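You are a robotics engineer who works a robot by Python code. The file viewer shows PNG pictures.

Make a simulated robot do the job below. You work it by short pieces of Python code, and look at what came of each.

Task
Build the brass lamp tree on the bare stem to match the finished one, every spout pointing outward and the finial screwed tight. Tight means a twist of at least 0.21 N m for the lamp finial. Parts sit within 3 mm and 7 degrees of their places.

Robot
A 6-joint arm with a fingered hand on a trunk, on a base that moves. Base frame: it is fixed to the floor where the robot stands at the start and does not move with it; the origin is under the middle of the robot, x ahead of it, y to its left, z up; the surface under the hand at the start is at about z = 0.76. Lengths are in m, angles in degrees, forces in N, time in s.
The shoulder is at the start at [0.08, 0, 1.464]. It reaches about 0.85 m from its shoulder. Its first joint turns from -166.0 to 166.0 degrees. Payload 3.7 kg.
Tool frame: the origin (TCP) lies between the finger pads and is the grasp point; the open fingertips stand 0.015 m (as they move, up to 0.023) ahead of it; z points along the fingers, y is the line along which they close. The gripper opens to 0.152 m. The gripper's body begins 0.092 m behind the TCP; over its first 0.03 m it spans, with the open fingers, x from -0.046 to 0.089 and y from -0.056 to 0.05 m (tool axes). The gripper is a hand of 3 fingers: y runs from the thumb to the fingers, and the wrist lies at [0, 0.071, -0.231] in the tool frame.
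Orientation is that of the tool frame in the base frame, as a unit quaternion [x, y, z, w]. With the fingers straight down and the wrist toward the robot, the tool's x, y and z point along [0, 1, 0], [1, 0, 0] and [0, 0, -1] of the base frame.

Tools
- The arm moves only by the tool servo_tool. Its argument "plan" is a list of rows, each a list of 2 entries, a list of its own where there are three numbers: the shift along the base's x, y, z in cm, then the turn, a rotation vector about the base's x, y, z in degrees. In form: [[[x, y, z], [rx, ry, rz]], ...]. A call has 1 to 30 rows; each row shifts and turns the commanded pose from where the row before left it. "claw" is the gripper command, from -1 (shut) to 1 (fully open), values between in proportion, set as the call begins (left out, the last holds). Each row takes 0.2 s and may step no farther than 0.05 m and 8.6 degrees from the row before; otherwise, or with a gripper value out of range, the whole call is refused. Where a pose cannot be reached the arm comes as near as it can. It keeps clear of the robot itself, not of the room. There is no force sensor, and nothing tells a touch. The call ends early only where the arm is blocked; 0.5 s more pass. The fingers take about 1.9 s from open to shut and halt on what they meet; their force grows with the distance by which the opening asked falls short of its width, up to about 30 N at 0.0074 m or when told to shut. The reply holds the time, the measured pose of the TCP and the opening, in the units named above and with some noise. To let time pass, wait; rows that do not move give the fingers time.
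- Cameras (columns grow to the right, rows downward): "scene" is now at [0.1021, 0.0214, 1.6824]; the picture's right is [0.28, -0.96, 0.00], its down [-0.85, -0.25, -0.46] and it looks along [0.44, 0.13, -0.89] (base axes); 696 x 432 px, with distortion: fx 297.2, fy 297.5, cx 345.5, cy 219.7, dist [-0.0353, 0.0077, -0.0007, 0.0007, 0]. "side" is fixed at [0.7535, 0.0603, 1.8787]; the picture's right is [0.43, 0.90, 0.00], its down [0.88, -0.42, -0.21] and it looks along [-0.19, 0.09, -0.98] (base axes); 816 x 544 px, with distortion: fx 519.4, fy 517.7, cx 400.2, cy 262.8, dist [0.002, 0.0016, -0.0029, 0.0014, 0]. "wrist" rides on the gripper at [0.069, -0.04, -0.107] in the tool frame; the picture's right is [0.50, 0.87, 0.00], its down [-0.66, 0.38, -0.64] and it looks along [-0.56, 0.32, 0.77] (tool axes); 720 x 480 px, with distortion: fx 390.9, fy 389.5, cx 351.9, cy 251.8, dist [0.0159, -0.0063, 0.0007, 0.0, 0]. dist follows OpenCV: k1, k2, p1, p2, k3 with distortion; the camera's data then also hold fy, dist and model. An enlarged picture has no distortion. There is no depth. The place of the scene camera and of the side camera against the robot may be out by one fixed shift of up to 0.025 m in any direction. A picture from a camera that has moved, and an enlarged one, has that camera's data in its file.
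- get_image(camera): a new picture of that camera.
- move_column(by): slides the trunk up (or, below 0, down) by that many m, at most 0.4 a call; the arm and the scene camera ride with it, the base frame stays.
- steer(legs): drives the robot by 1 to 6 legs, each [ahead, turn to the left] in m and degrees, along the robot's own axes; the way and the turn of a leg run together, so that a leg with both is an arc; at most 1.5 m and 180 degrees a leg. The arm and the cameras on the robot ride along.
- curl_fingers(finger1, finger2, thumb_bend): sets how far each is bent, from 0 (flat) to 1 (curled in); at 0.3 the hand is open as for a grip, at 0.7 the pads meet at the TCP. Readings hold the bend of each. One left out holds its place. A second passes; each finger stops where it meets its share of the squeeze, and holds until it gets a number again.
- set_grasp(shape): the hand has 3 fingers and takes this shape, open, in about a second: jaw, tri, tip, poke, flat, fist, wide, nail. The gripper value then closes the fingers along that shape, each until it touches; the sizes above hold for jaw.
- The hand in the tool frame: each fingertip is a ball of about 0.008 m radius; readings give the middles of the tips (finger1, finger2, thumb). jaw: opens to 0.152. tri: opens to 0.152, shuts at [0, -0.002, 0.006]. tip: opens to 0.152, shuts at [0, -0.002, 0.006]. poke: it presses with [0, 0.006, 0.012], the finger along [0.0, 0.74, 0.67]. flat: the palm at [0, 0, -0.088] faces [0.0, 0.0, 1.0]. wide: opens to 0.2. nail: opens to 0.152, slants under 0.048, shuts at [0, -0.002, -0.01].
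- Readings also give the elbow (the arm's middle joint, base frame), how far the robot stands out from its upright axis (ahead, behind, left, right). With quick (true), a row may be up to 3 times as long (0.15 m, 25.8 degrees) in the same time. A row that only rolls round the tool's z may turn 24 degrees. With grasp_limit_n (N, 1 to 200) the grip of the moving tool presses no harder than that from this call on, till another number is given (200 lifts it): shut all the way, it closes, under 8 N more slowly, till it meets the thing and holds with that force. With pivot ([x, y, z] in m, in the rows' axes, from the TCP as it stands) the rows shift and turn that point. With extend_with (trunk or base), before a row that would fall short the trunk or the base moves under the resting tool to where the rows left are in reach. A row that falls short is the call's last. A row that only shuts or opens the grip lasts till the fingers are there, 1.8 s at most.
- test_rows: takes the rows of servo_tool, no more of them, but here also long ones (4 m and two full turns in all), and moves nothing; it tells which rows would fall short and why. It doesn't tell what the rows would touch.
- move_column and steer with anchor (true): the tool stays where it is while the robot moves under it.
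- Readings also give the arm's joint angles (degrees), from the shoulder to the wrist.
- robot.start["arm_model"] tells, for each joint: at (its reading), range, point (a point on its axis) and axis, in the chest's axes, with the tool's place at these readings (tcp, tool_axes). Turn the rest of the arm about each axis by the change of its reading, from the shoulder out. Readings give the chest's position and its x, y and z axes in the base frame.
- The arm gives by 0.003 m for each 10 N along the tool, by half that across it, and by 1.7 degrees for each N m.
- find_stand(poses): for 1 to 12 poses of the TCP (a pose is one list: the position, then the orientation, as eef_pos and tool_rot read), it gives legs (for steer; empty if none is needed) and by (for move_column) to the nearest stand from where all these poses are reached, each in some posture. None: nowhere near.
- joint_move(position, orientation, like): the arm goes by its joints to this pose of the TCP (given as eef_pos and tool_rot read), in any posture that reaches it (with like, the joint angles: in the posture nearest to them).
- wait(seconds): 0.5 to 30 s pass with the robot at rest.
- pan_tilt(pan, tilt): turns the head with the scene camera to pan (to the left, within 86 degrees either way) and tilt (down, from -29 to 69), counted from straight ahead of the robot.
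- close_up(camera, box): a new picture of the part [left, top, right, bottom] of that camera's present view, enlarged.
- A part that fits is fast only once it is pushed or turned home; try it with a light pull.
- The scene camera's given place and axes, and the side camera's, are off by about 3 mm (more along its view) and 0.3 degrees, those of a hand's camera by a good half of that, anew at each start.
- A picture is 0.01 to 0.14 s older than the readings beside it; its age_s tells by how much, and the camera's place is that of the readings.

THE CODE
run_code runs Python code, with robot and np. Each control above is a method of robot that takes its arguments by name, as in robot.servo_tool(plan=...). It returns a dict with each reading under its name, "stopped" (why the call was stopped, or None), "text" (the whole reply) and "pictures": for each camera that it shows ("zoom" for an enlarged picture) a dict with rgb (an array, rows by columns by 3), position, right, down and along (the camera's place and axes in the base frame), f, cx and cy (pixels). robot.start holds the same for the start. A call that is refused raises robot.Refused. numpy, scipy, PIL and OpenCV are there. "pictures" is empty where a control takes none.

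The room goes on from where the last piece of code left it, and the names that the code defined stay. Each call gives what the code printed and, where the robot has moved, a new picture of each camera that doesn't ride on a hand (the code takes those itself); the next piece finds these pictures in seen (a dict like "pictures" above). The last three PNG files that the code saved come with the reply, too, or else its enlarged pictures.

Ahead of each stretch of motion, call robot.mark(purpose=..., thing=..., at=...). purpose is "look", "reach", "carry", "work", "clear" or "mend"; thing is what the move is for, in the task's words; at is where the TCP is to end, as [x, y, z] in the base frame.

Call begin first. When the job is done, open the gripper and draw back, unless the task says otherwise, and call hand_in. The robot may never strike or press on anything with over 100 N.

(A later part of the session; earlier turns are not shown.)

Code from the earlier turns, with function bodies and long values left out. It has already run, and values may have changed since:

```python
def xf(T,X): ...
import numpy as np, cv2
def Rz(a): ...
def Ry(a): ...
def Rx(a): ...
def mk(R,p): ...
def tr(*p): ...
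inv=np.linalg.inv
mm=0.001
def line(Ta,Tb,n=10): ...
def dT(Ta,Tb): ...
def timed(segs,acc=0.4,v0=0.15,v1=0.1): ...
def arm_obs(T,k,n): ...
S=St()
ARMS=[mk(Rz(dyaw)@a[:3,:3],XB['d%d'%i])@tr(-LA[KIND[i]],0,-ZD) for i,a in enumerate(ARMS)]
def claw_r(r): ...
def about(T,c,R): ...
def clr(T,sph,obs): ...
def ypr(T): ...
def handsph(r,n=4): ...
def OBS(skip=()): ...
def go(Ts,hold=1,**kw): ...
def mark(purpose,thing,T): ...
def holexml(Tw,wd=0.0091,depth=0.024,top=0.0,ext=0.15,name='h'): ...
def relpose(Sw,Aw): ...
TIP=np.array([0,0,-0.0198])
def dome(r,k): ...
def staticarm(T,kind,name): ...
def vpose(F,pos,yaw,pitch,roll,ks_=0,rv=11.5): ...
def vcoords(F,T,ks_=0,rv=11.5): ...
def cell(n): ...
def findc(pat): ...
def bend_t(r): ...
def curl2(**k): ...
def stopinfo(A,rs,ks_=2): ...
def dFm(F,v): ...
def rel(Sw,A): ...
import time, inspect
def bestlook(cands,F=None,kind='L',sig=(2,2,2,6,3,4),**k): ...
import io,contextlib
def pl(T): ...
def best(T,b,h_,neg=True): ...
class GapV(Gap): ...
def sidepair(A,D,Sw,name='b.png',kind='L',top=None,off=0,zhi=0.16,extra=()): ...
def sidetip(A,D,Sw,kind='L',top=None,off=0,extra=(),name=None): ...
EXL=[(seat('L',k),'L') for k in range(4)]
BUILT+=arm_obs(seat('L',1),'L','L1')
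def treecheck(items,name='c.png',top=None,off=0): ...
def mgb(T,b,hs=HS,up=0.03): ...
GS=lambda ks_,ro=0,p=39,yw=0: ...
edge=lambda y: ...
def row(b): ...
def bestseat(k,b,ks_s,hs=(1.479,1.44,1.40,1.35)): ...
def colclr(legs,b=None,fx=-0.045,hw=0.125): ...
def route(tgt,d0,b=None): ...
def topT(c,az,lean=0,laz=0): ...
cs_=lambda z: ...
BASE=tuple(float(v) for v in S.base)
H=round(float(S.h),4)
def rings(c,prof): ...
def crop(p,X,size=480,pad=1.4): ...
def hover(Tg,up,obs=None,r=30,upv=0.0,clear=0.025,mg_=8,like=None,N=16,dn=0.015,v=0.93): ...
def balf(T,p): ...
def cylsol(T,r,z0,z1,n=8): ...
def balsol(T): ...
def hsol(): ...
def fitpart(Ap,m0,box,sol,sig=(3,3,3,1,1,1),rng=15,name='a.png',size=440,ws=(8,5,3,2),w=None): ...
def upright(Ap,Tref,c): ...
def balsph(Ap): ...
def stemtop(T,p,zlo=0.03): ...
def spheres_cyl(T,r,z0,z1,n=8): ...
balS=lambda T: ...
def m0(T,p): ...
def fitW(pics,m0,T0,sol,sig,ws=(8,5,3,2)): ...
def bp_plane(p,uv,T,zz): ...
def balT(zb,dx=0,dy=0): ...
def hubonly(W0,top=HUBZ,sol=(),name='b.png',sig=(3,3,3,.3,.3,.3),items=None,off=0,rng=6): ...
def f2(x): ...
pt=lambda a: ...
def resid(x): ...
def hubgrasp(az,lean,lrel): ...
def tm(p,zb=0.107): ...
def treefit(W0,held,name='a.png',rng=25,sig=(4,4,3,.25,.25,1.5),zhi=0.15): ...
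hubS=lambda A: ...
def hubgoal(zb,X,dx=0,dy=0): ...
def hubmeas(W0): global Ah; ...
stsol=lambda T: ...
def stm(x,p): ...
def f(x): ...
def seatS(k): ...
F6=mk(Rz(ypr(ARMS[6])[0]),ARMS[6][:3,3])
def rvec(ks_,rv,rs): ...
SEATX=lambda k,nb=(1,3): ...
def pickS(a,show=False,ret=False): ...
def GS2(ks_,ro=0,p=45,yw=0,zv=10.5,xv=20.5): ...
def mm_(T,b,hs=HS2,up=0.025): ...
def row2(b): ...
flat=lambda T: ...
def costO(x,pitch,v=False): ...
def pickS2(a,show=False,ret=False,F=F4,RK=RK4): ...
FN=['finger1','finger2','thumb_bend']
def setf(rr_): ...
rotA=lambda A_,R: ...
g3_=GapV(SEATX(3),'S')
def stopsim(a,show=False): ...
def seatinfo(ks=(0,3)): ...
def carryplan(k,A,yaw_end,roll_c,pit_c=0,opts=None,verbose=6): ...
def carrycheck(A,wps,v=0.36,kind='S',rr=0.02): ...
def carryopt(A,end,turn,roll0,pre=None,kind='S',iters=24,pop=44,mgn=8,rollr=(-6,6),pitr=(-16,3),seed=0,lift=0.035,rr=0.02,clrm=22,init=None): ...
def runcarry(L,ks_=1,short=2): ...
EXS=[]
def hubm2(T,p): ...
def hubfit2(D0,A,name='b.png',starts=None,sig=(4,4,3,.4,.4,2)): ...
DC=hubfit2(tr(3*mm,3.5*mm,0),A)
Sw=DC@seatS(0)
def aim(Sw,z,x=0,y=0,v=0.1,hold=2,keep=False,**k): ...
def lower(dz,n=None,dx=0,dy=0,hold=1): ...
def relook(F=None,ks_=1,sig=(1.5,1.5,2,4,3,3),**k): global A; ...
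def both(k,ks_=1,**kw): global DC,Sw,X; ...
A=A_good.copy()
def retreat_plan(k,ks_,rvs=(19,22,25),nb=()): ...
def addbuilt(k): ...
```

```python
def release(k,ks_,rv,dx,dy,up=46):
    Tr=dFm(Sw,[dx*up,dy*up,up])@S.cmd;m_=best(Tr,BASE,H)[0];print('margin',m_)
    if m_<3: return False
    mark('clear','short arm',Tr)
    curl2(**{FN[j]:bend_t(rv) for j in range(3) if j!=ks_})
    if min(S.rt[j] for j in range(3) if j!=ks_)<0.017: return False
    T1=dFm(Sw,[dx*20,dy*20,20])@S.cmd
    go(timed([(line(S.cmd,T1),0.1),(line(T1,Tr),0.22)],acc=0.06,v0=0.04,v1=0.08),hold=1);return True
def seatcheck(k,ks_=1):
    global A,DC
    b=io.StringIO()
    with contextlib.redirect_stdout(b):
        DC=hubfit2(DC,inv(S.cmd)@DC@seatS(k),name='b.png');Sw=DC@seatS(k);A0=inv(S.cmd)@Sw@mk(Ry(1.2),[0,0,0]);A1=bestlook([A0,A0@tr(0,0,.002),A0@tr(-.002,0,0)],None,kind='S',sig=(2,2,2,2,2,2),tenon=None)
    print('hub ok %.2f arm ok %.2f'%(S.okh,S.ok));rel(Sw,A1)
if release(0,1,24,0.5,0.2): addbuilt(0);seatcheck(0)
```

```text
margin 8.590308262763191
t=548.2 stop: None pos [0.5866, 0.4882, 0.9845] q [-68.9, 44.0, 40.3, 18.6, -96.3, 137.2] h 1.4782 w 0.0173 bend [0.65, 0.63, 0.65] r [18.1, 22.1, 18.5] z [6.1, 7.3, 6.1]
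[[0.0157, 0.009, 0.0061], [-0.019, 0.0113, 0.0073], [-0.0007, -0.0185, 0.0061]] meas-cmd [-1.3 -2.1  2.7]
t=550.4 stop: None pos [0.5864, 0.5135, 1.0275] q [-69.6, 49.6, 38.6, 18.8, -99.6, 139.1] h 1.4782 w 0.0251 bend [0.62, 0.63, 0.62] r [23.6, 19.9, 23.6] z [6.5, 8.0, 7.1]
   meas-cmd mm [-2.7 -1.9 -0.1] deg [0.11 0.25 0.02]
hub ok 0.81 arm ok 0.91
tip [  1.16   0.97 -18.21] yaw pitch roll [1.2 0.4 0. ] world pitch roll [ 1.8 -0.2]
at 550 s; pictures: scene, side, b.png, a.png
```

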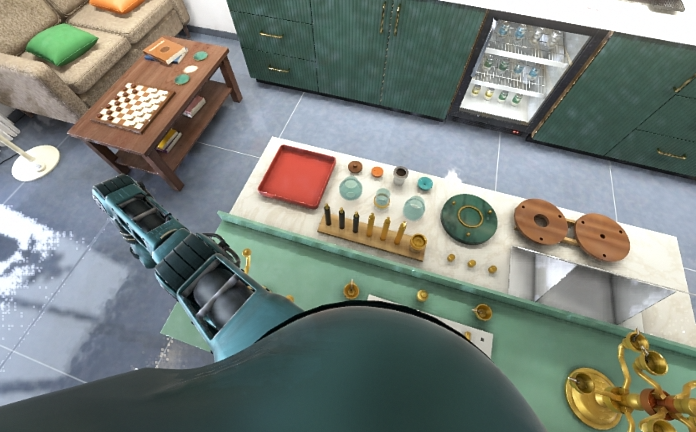

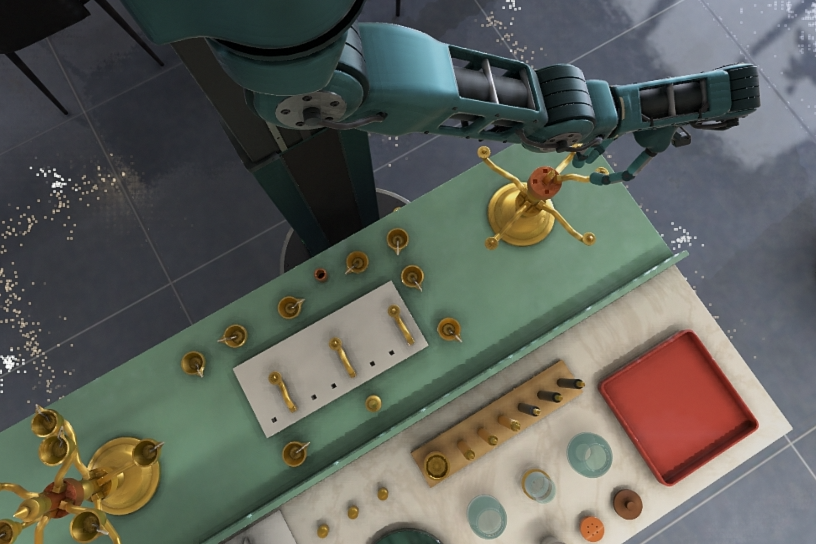

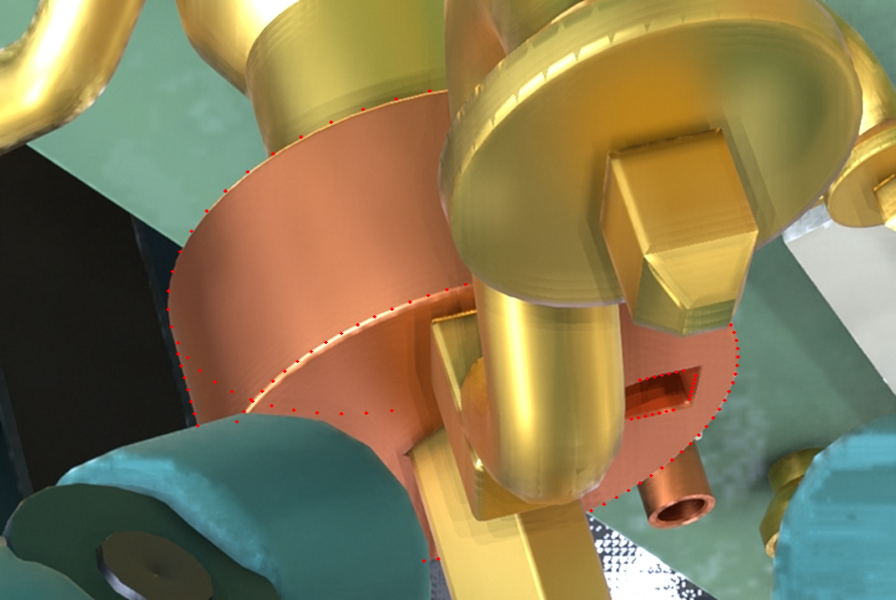

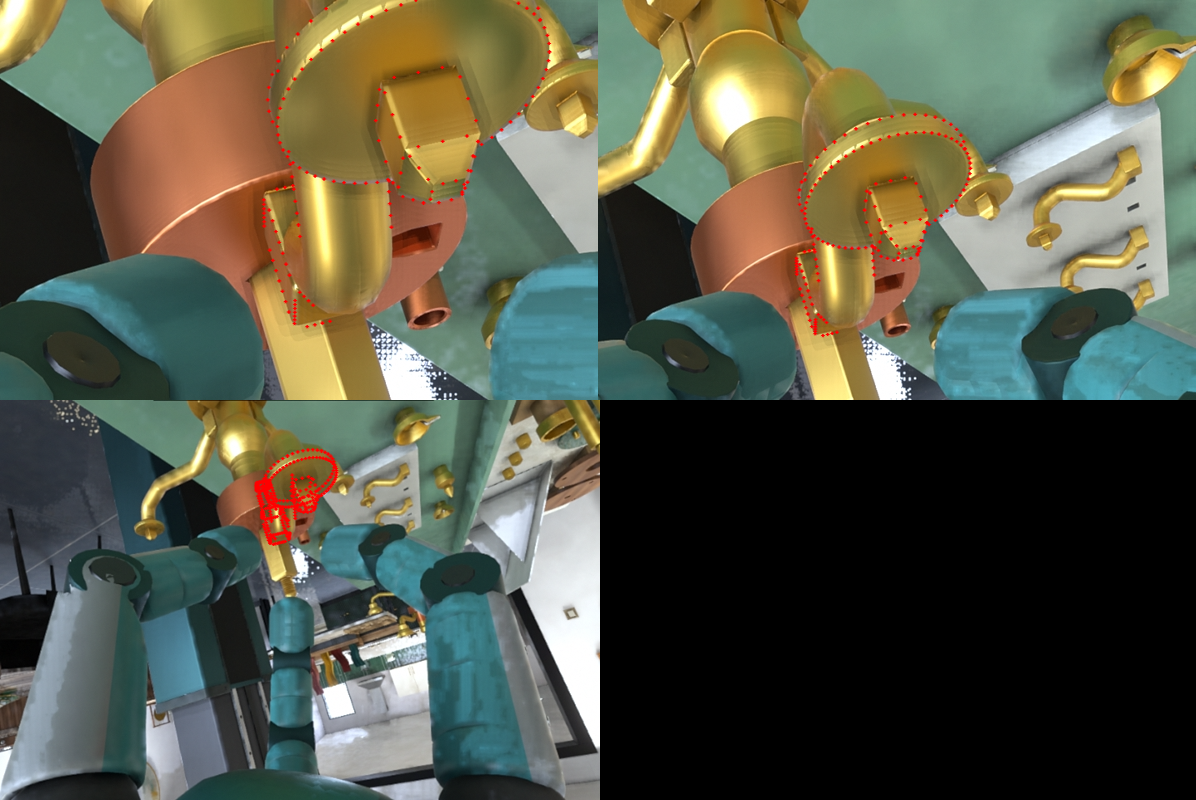

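```python
F6=flat(ARMS[6]);GP=lambda F,z,ks_=1,p=44,ro=-5,yw=5,y=None:vpose(F,[20.3,(0.14*yw+0.1*ro) if y is None else y,z],yw,p,ro,ks_)
g6=GapV(holexml(F6,top=-0.0003,ext=0.132).replace('conaffinity="3"','conaffinity="11"'),'S')
for z in (12.5,13.5):
  for y in (-1,0,1):
    T=GP(F6,z,y=y);c=[g6(tr(0,0,u)@T,[19,30,19],None,F6) for u in (0,.006,.012,.02,.03)];print(z,y,c[0],{n:min(a[n] for a in c) for n in c[0]},(xf(inv(F6)@T,[dome(19,0),dome(19,2),dome(9,0),dome(9,2)])*1000).round(1).tolist())
TA=GP(F6,13);print(best(TA,BASE,H),best(tr(0,0,.03)@TA,BASE,H))
Ts,ok,c_=hover(TA,0.032,r=30,upv=0.015,dn=0.012,N=20);print(ok,c_)
for T in Ts[::3]: print(np.round(T[:3,3],3),end=' ')
print(S.Q[::3].round(0))
```

```text
12.5 -1 {'part': 5.1, 'h': -0.8} {'part': 1.8, 'h': -0.8} [[24.2, -19.1, 11.4], [21.8, 17.1, 8.4], [19.9, -10.5, 14.1], [18.9, 8.5, 12.7]]
12.5 0 {'part': 4.2, 'h': -0.8} {'part': 2.8, 'h': -0.8} [[24.2, -18.1, 11.4], [21.8, 18.1, 8.4], [19.9, -9.5, 14.1], [18.9, 9.5, 12.7]]
12.5 1 {'part': 3.3, 'h': -0.8} {'part': 1.8, 'h': -0.8} [[24.2, -17.1, 11.4], [21.8, 19.1, 8.4], [19.9, -8.5, 14.1], [18.9, 10.5, 12.7]]
13.5 -1 {'part': 4.8, 'h': 0.2} {'part': 1.8, 'h': 0.2} [[24.2, -19.1, 12.4], [21.8, 17.1, 9.4], [19.9, -10.5, 15.1], [18.9, 8.5, 13.7]]
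13.5 0 {'part': 3.9, 'h': 0.2} {'part': 2.7, 'h': 0.2} [[24.2, -18.1, 12.4], [21.8, 18.1, 9.4], [19.9, -9.5, 15.1], [18.9, 9.5, 13.7]]
13.5 1 {'part': 2.9, 'h': 0.2} {'part': 1.7, 'h': 0.2} [[24.2, -17.1, 12.4], [21.8, 19.1, 9.4], [19.9, -8.5, 15.1], [18.9, 10.5, 13.7]]
(np.float64(34.7659516538387), array([  74.8844,    0.8398,   65.9104,   20.0143,  -35.162 , -137.234 ])) (np.float64(38.65199331188094), array([  74.8844,   -1.8568,   76.2876,   16.9794,  -42.4494, -133.348 ]))
rows 30 margin 8 q4min 36 q2min -14 maxdq 19 tilt 52 zmax 1.062 {'S0p': '13@0', 'S0d': '14@0', 'a6t1': '16@30', 'a6t0': '16@30', 'a6d': '26@30'}
31 (16.1, 'a6t0', 28.0) [  75.   -2.   77.   17.  -43. -133.]
test: every row is in reach
True 16.1
[0.589 0.515 1.028] [0.606 0.516 1.062] [0.693 0.443 1.028] [0.749 0.327 0.986] [0.782 0.199 0.953] [0.789 0.065 0.929] [ 0.771 -0.058  0.913] [ 0.747 -0.124  0.902] [ 0.728 -0.16   0.886] [ 0.718 -0.175  0.863] [ 0.716 -0.176  0.84 ] [[ -70.   51.   36.   19.  -98.  139.]
 [ -67.   45.   58.   20. -107.  145.]
 [ -54.   26.   90.   19. -107.  134.]
 [ -39.    9.  105.   18. -107.  108.]
 [ -19.   -4.  113.   15. -106.   75.]
 [  10.  -12.  114.   10. -102.   31.]
 [  43.  -14.  108.    5.  -89.  -22.]
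 [  62.  -11.  100.    4.  -75.  -61.]
 [  71.   -7.   92.    7.  -62.  -93.]
 [  75.   -4.   84.   13.  -50. -121.]
 [  75.   -2.   77.   17.  -43. -133.]]
at 550 s; pictures: scene, side
```

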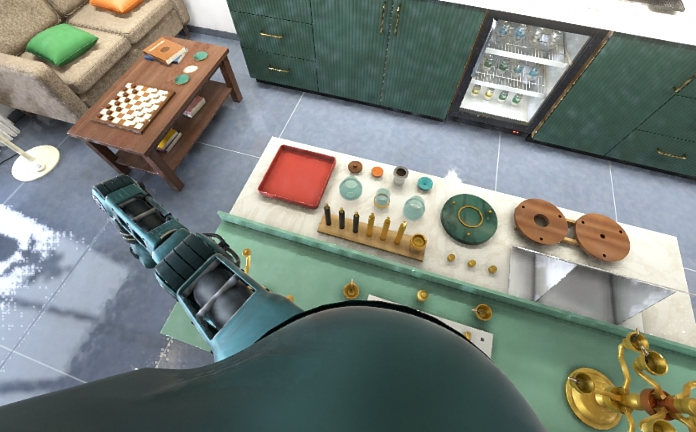

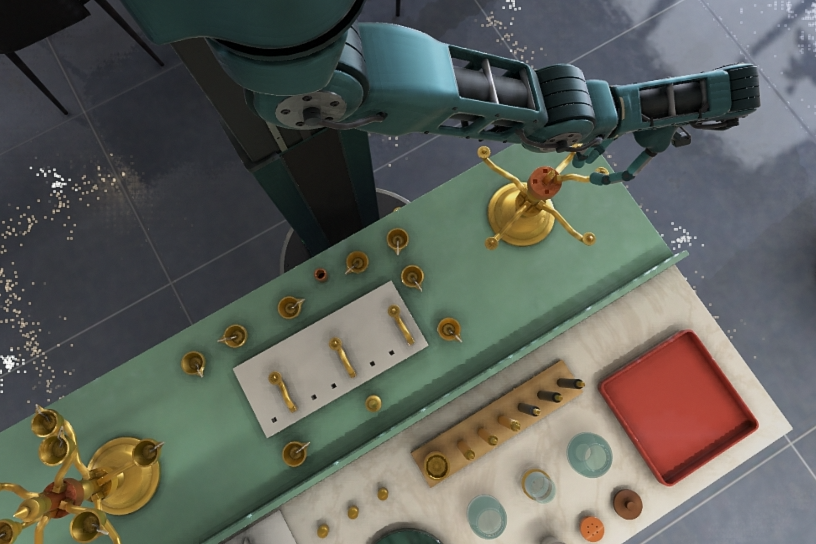

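```python
mark('reach','short arm',TA)
r=go(Ts,hold=2,claw=claw_r(0.0205),grasp_limit_n=10)
def standfit(F,sig=(2,2,2,1.5,1.5,1.5)):
    """pose of a standing short arm near F, seen from the wrist; returns its flat frame in command space"""
    global A
    b=io.StringIO();A0=inv(S.cmd)@F@mk(Ry(1.1),[0,0,0])
    with contextlib.redirect_stdout(b): A=bestlook([A0,A0@tr(.002,0,0),A0@tr(-.002,0,0),A0@tr(0,.002,0),A0@tr(0,-.002,0),A0@tr(0,0,.002)],None,kind='S',sig=sig,tenon=None)
    Aw=S.cmd@A;print('ok %.2f'%S.ok,'in F',(inv(F)@Aw)[:3,3].round(4)*1000,ypr(inv(F)@Aw),'tips',(xf(inv(A),S.tips)*1000).round(1).tolist());return flat(Aw)
Fm_=standfit(tr(2*mm,2*mm,0)@F6)
treecheck(EXS+EXL,'b.png')
```

```text
t=557.3 stop: None pos [0.7133, -0.1779, 0.8414] q [75.5, -1.9, 77.1, 17.3, -43.3, -133.6] h 1.4782 w 0.0251 bend [0.63, 0.63, 0.63] r [20.4, 19.9, 21.2] z [5.5, 5.5, 6.1]
   meas-cmd mm [-3.  -1.6  1.5] deg [ 0.09 -0.15 -0.18]
ok 0.94 in F [-2.4 -1.6 -0.4] [0.1 1.5 0.1] tips [[29.3, -13.8, 47.1], [5.5, 4.0, 65.7], [26.2, 21.8, 43.2]]
S 65 disc off (radial, tangential) [ 0.28 -0.04] ray [0.43 0.39]
L 21 disc off (radial, tangential) [0.43 1.24] ray [0.09 0.44]
L 111 disc off (radial, tangential) [-0.32  2.65] ray [0.58 0.05]
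L -159 disc off (radial, tangential) [0.42 3.61] ray [ 0.18 -0.44]
L -69 disc off (radial, tangential) [1.9  2.72] ray [-0.31 -0.05]
at 557 s; pictures: scene, side, a.png, b.png
```

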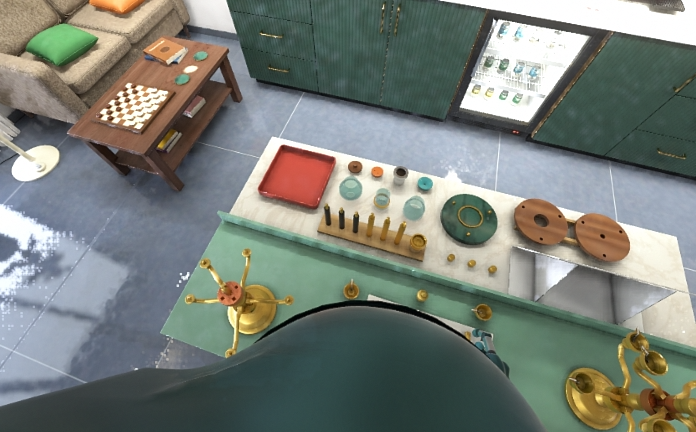

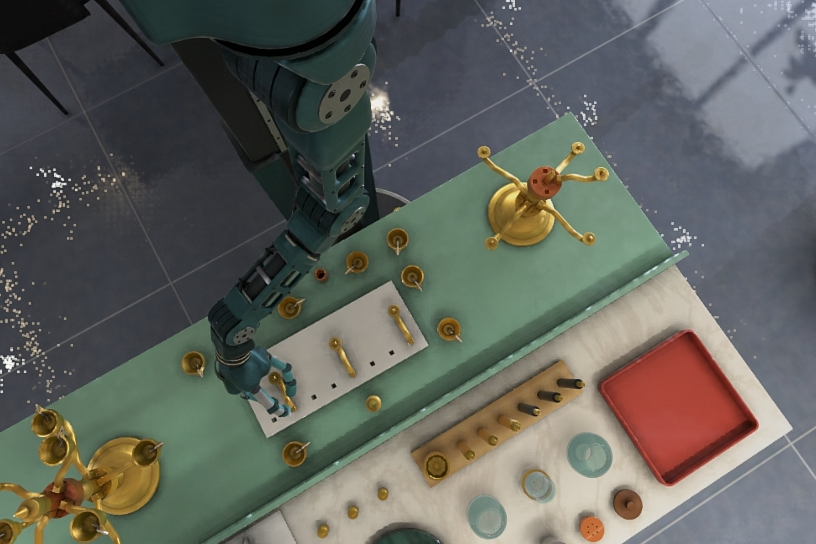

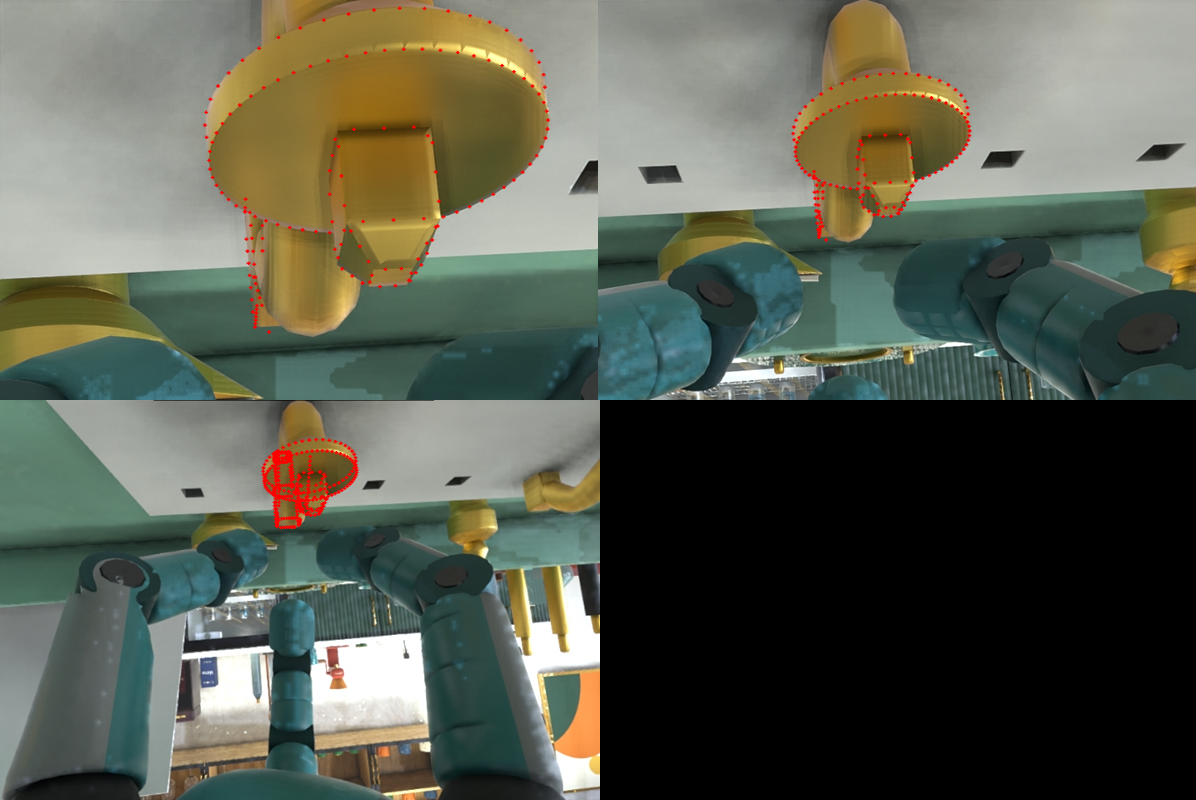

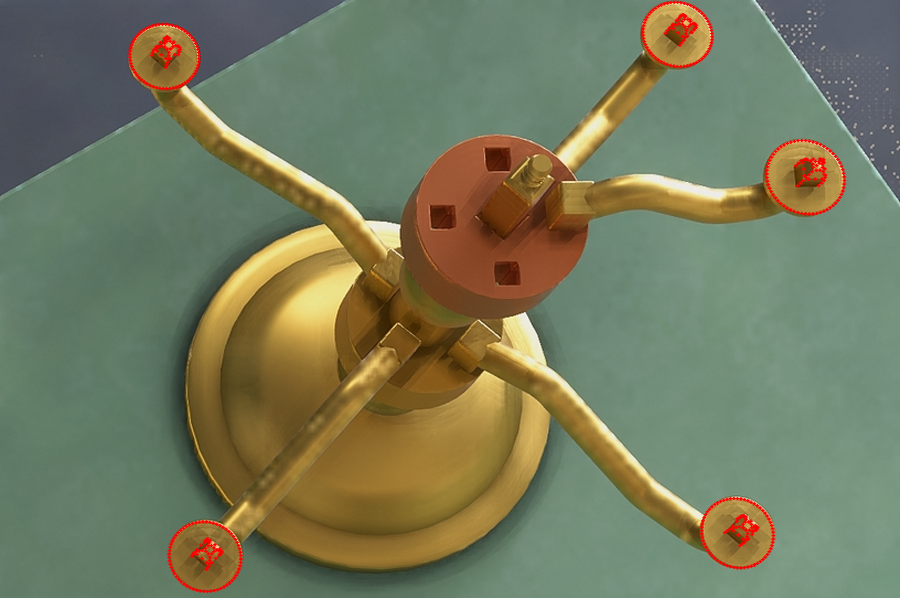

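```python
TA=GP(Fm_,13.3,ro=-3,y=0)
r=go(timed([(line(S.cmd,tr(0,0,0.013)@TA),0.18)],acc=0.1,v0=0.08,v1=0.05),hold=2)
Fm_=standfit(Fm_)
```

```text
t=558.4 stop: None pos [0.7177, -0.1733, 0.8217] q [73.7, -1.9, 72.2, 17.5, -36.0, -134.1] h 1.4782 w 0.0251 bend [0.63, 0.63, 0.63] r [20.4, 19.9, 21.2] z [5.5, 5.5, 6.1]
   meas-cmd mm [-2.8 -1.3  0.9] deg [-0.09  0.05 -0.24]
ok 0.92 in F [1.5 0.3 0. ] [-0.1  1.8 -0.1] tips [[23.7, -17.8, 27.2], [-0.2, -0.8, 46.5], [20.4, 18.0, 24.6]]
at 558 s; pictures: scene, side, a.png
```

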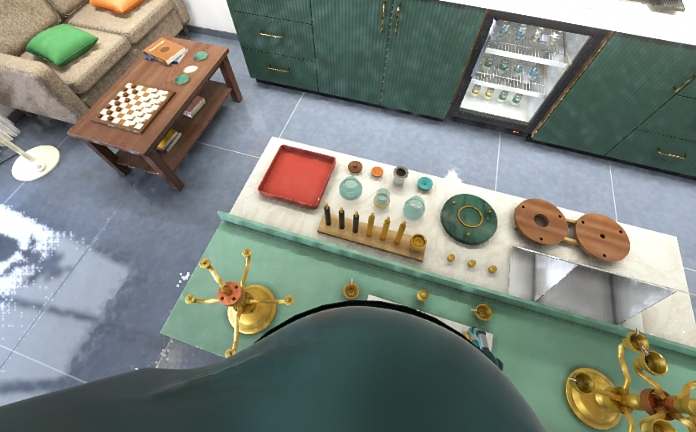

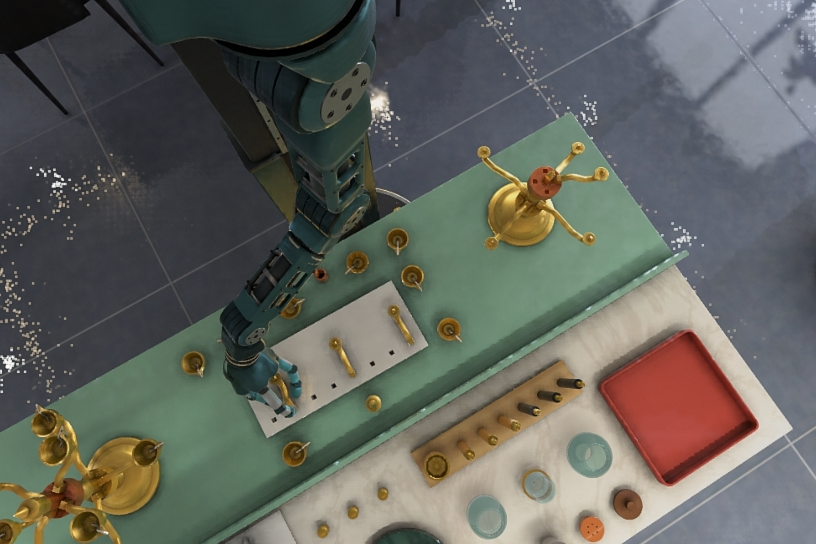

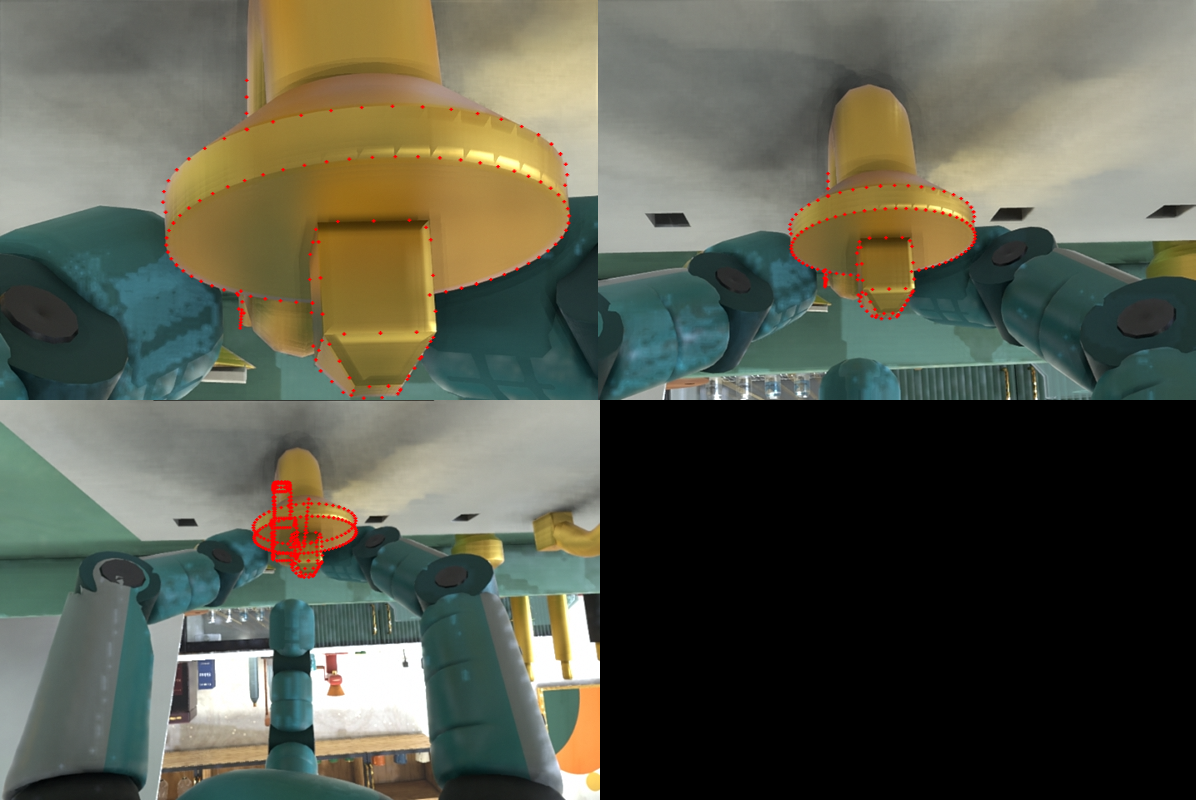

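```python
TA=GP(Fm_,13.5,ro=-3,y=0);print((inv(Fm_)[:3,:3]@dT(S.cmd,TA)[0]*1000).round(1))
r=go(line(S.cmd,TA,4),hold=1)
curl2(finger1=0.70,thumb_bend=0.70)
_=standfit(Fm_,sig=(1.5,1.5,2.5,2,2,2));stopinfo(A,(S.rt[1]*1000,),1)
```

```text
[  1.5   0.3 -12.8]
t=559.7 stop: None pos [0.7165, -0.1754, 0.8083] q [74.0, -0.8, 67.6, 19.5, -32.8, -136.6] h 1.4782 w 0.0251 bend [0.63, 0.63, 0.63] r [20.4, 19.9, 19.5] z [5.5, 5.5, 6.2]
   meas-cmd mm [-2.5 -3.   0.3] deg [-0.22 -0.04 -0.2 ]
t=561.0 stop: None pos [0.7177, -0.1747, 0.8097] q [74.1, -0.6, 67.4, 19.4, -32.7, -136.6] h 1.4783 w 0.0054 bend [0.66, 0.63, 0.7] r [13.9, 19.9, 8.8] z [7.5, 5.5, 7.4]
[[0.0122, 0.0066, 0.0075], [-0.0174, 0.0096, 0.0055], [0.0, -0.0088, 0.0074]] meas-cmd [-1.3 -2.3  1.7]
ok 0.83 in F [-1.  -1.6  1.1] [0.1 1.5 3.9] tips [[22.7, -9.5, 14.2], [3.0, 3.4, 32.5], [19.0, 9.8, 13.8]]
stop dome in arm frame [(np.float64(19.87259419401503), [-0.1, 2.7, 31.7])] V tips [[22.7, -9.5, 14.2], [19.0, 9.8, 13.8]] stop tip [ 3.   3.4 32.5]
at 561 s; pictures: scene, side, a.png
```

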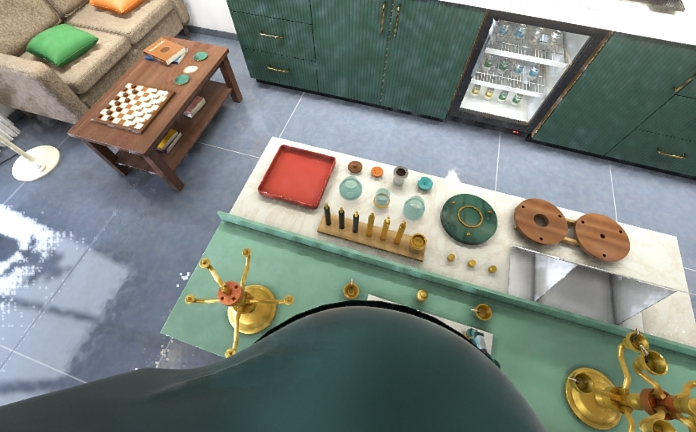

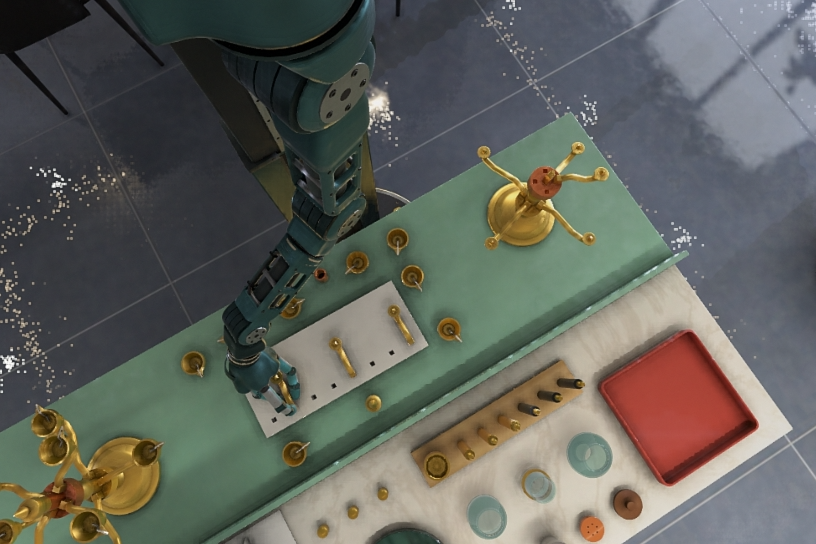

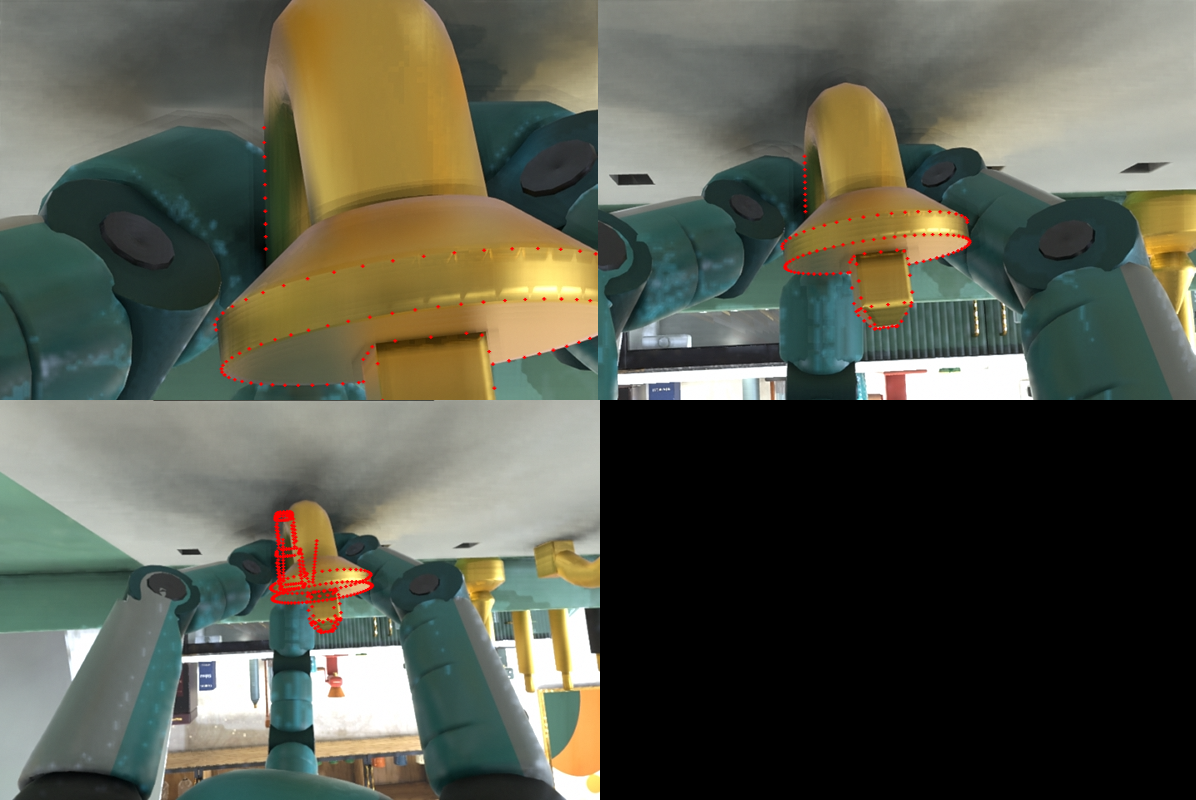

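```python
r=go([S.cmd,dFm(Fm_,[0,0,-2])@S.cmd],hold=1)
curl2(finger1=0.70,thumb_bend=0.702)
Fa=S.cmd@A
A=bestlook([inv(S.cmd)@tr(0,0,.002*j)@Fm_@mk(Rx(ro_)@Ry(1),[0,0,0]) for j in (0,1,2) for ro_ in (0,4)],Fm_,kind='S',sig=(2,2,2,3,3,3),tenon=None);stopinfo(A,(S.rt[1]*1000,),1);print(S.ok,vcoords(np.eye(4),inv(A),1))
```

```text
t=561.6 stop: None pos [0.7183, -0.1761, 0.8059] q [73.9, -0.4, 66.6, 19.6, -32.1, -136.7] h 1.4784 w 0.0025 bend [0.67, 0.63, 0.69] r [12.2, 19.9, 7.6] z [7.8, 5.5, 5.7]
   meas-cmd mm [-0.7 -3.7 -0.1] deg [-0.3  -0.1  -0.36]
t=562.9 stop: None pos [0.7173, -0.1729, 0.8068] q [73.9, -0.5, 66.8, 19.7, -32.3, -136.8] h 1.4788 w 0.0025 bend [0.7, 0.63, 0.69] r [9.5, 21.2, 10.9] z [6.0, 5.9, 6.7]
[[0.0081, 0.0049, 0.006], [-0.0182, 0.0109, 0.0059], [0.0008, -0.0109, 0.0067]] meas-cmd [-1.7 -0.5  0.8]
[(128, [(26, 50), (131, 148)]), (94, [(26, 41), (104, 141)]), (71, [(26, 41), (92, 144)]), (70, [(27, 48), (96, 151)]), (61, [(29, 48), (89, 151)]), (49, [(9, 25), (83, 128)])]
  fit ['47/104 med 0.84', '131/149 med 0.40']
tube (y,z) at x=-15,0,15: [11.04, 0.6] [2.63, -3.79] [-5.77, -8.18] hump x -4.4 tenon end [ 8.17 -5.   41.52]
in F [28.5 -1.3 28.3  2.8  0.9 -0.7] tip [ -0.8  -3.3 -14.6] sd [0.2 0.1 0.1 0.1 0.1 0.1]
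stop dome in arm frame [(np.float64(21.2143819141638), [-1.0, 1.6, 26.7])] V tips [[20.9, -6.6, 9.9], [20.9, 10.7, 7.6]] stop tip [ 1.8  1.4 27.2]
0.7929292929292929 [20.8  1.9  6.7  2.1 43.1 -2.4]
at 563 s; pictures: scene, side, a.png
```

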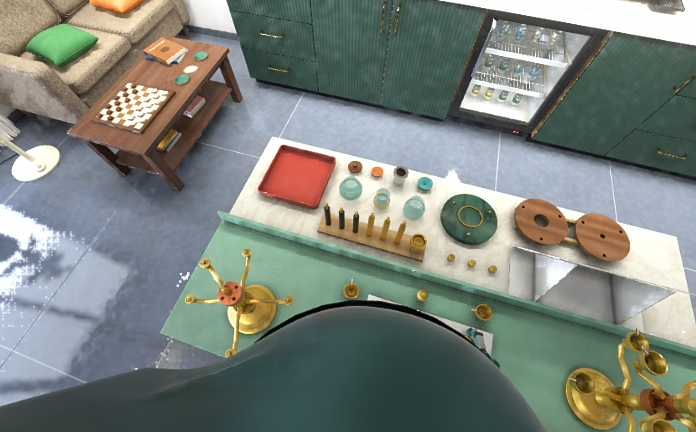

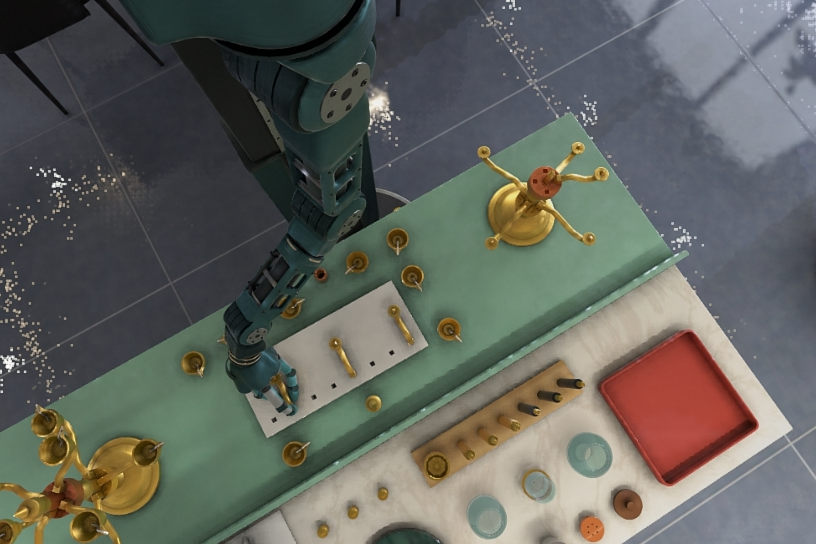

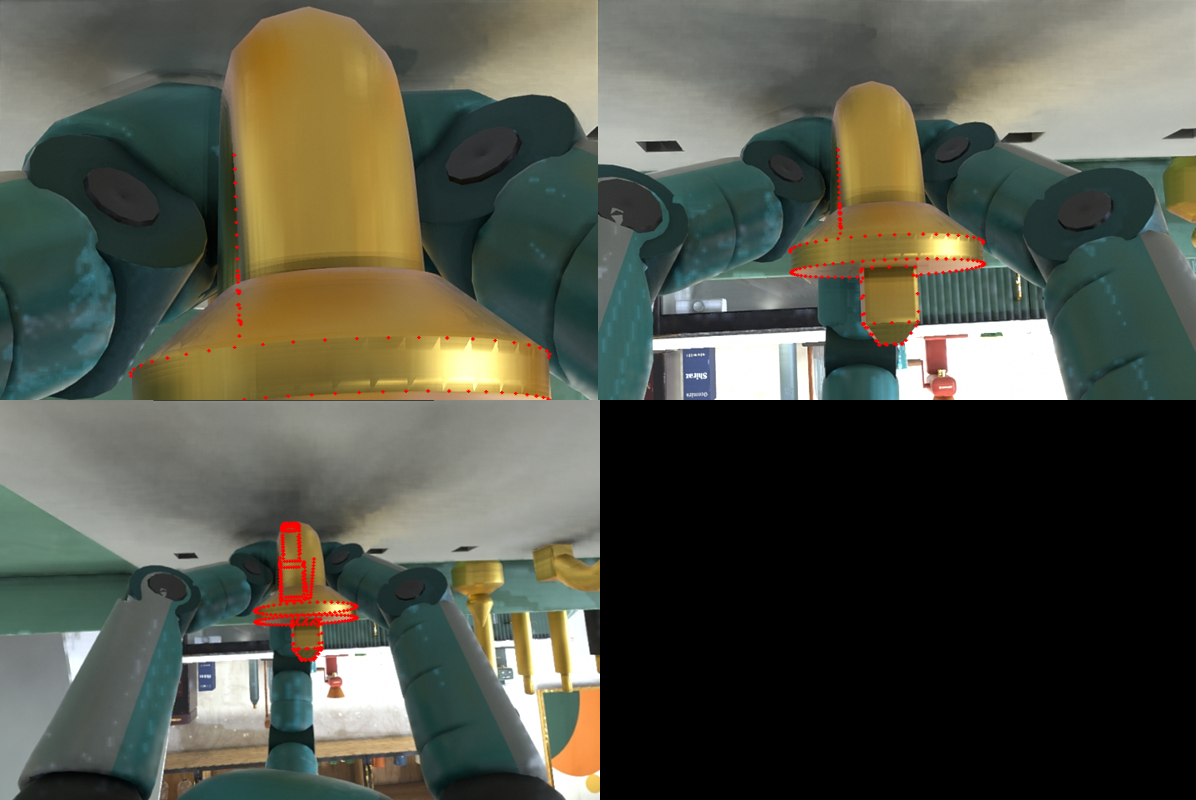

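```python
rotD=lambda A_,R:A_@about(np.eye(4),np.array([.07,0,.033]),R)
def relook(F=None,ks_=1,sig=(1.5,1.5,2,4,3,3),**k):
    global A
    A0=A.copy();b=io.StringIO()
    with contextlib.redirect_stdout(b): A=bestlook([A,rotA(A,Ry(4)),rotA(A,Rx(-5)),rotA(A,Rx(5)),rotD(A,Rz(2)),rotD(A,Rz(-2))],F,kind='S',sig=sig,**k)
    d=relpose(A0,A);print('ok %.2f change'%S.ok,d.round(1),'grip',vcoords(np.eye(4),inv(A),ks_),'r',(S.rt*1000).round(1),'world',ypr(S.cmd@A));return d
A=rotD(A,Rz(-2));relook(Fm_,1,tenon=None)
mark('carry','short arm',seatS(3)@inv(A))
Aw=S.cmd@A;R_=Fm_[:3,:3];T=about(S.cmd,xf(Aw,[0,0,-0.01])[0],R_@Ry(-1.5)@R_.T)
r=go(timed([(line(S.cmd,tr(0,0,0.007)@T,3),0.1),(line(tr(0,0,0.007)@T,tr(0,0,0.022)@T),0.13)],acc=0.05,v0=0.04,v1=0.04),hold=2)
relook(Fm_,1);stopinfo(A,(S.rt[1]*1000,),1);seatinfo((3,))
```

```text
ok 0.67 change [-0.2  1.   0.1 -0.   0.1 -0.8] grip [21.  -0.5  6.6  4.9 43.  -2.4] r [ 9.5 21.2 10.9] world [-176.2    0.9   -0.7]
t=565.0 stop: None pos [0.7188, -0.1739, 0.8282] q [72.8, -2.5, 75.3, 14.0, -38.5, -130.7] h 1.4788 w 0.0025 bend [0.68, 0.63, 0.7] r [9.9, 21.6, 9.0] z [7.8, 6.3, 7.3]
   meas-cmd mm [-0.9 -1.5 -0.4] deg [-0.11 -0.26 -0.23]
ok 0.49 change [-0.9  9.1  2.7  0.8  4.  -7.6] grip [22.6 -6.6  5.6 12.3 39.2 -3.8] r [ 9.9 21.6  9. ] world [176.2   3.3  -0.1]
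stop dome in arm frame [(np.float64(21.60925727552893), [-0.5, -10.7, 24.3])] V tips [[23.4, -15.3, 7.2], [19.8, 0.5, 6.9]] stop tip [  2.  -10.4  24.7]
3 [(1.479, 8, 11), (1.46, 10, 12), (1.44, 12, 14), (1.4, 14, 9), (1.36, 7, 2)]
[{'ns': 5.0, 'ns2': 6.0}, {'ns': 5.6, 'ns2': 6.3}, {'ns': 6.2, 'ns2': 6.9}]
at 565 s; pictures: scene, side, a.png
```

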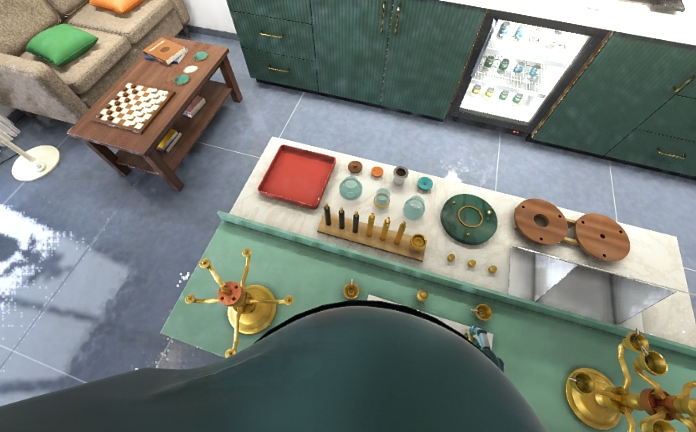

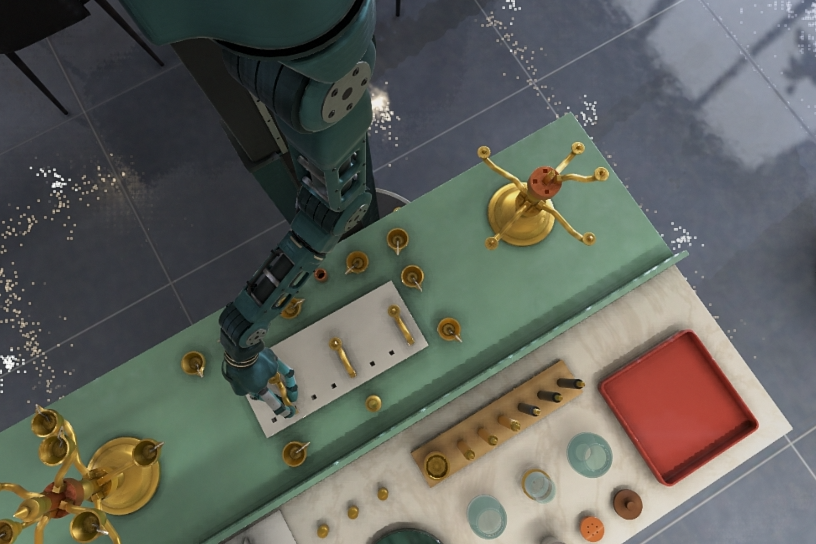

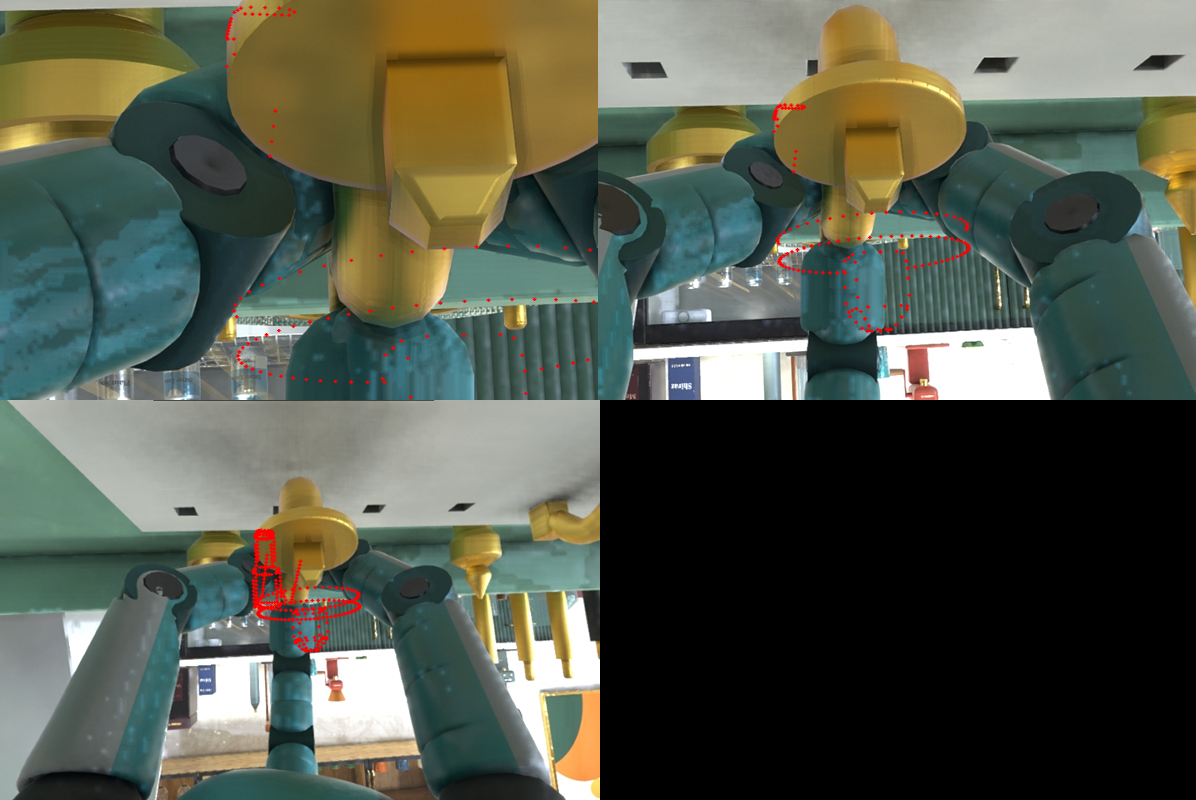

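```python
Ag=inv(vpose(np.eye(4),[21,0,7],4,43,-2.4,1))
A=bestlook([rotA(Ag,Ry(a))@tr(dx*mm,0,0) for a in (12,16,20,24,28) for dx in (0,-3)],Fm_,kind='S',sig=(2,2,2,4,4,4),tenon=None);stopinfo(A,(S.rt[1]*1000,),1);print(S.ok,vcoords(np.eye(4),inv(A),1),ypr(S.cmd@A))
X=inv(Fm_)@S.cmd@A;print('dip',xf(X,[[.0503,0,0],[.0635,0,.0036]])*1000)
```

```text
[(207, [(97, 112), (126, 134)]), (204, [(96, 113), (126, 135)]), (204, [(96, 113), (126, 135)]), (204, [(96, 113), (126, 135)]), (204, [(96, 113), (126, 135)]), (204, [(96, 113), (126, 135)]), (204, [(96, 113), (126, 135)]), (202, [(95, 113), (126, 135)]), (202, [(95, 113), (126, 135)]), (202, [(95, 113), (126, 135)])]
  fit ['113/129 med 0.35', '127/135 med 0.31']
tube (y,z) at x=-15,0,15: [11.71, -1.6] [2.99, -1.33] [-5.72, -1.06] hump x -0.5 tenon end [ 1.21 -1.3  45.29]
in F [29.8 -1.8 44.7  2.3 14.6 -0.3] tip [-8.9 -3.6  9.9] sd [0.1 0.1 0.1 0.1 0.1 0.1]
stop dome in arm frame [(np.float64(21.60925727552893), [-4.8, 2.0, 24.6])] V tips [[20.8, -6.4, 12.2], [20.0, 9.7, 11.9]] stop tip [-2.4  1.9 25.5]
0.9065040650406504 [21.9  2.2 10.8  1.7 27.9 -3.4] [-173.9   14.6   -0.3]
dip [[44.711  -1.2709 16.4213]
 [58.38   -0.6938 16.579 ]]
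at 565 s; pictures: a.png
```

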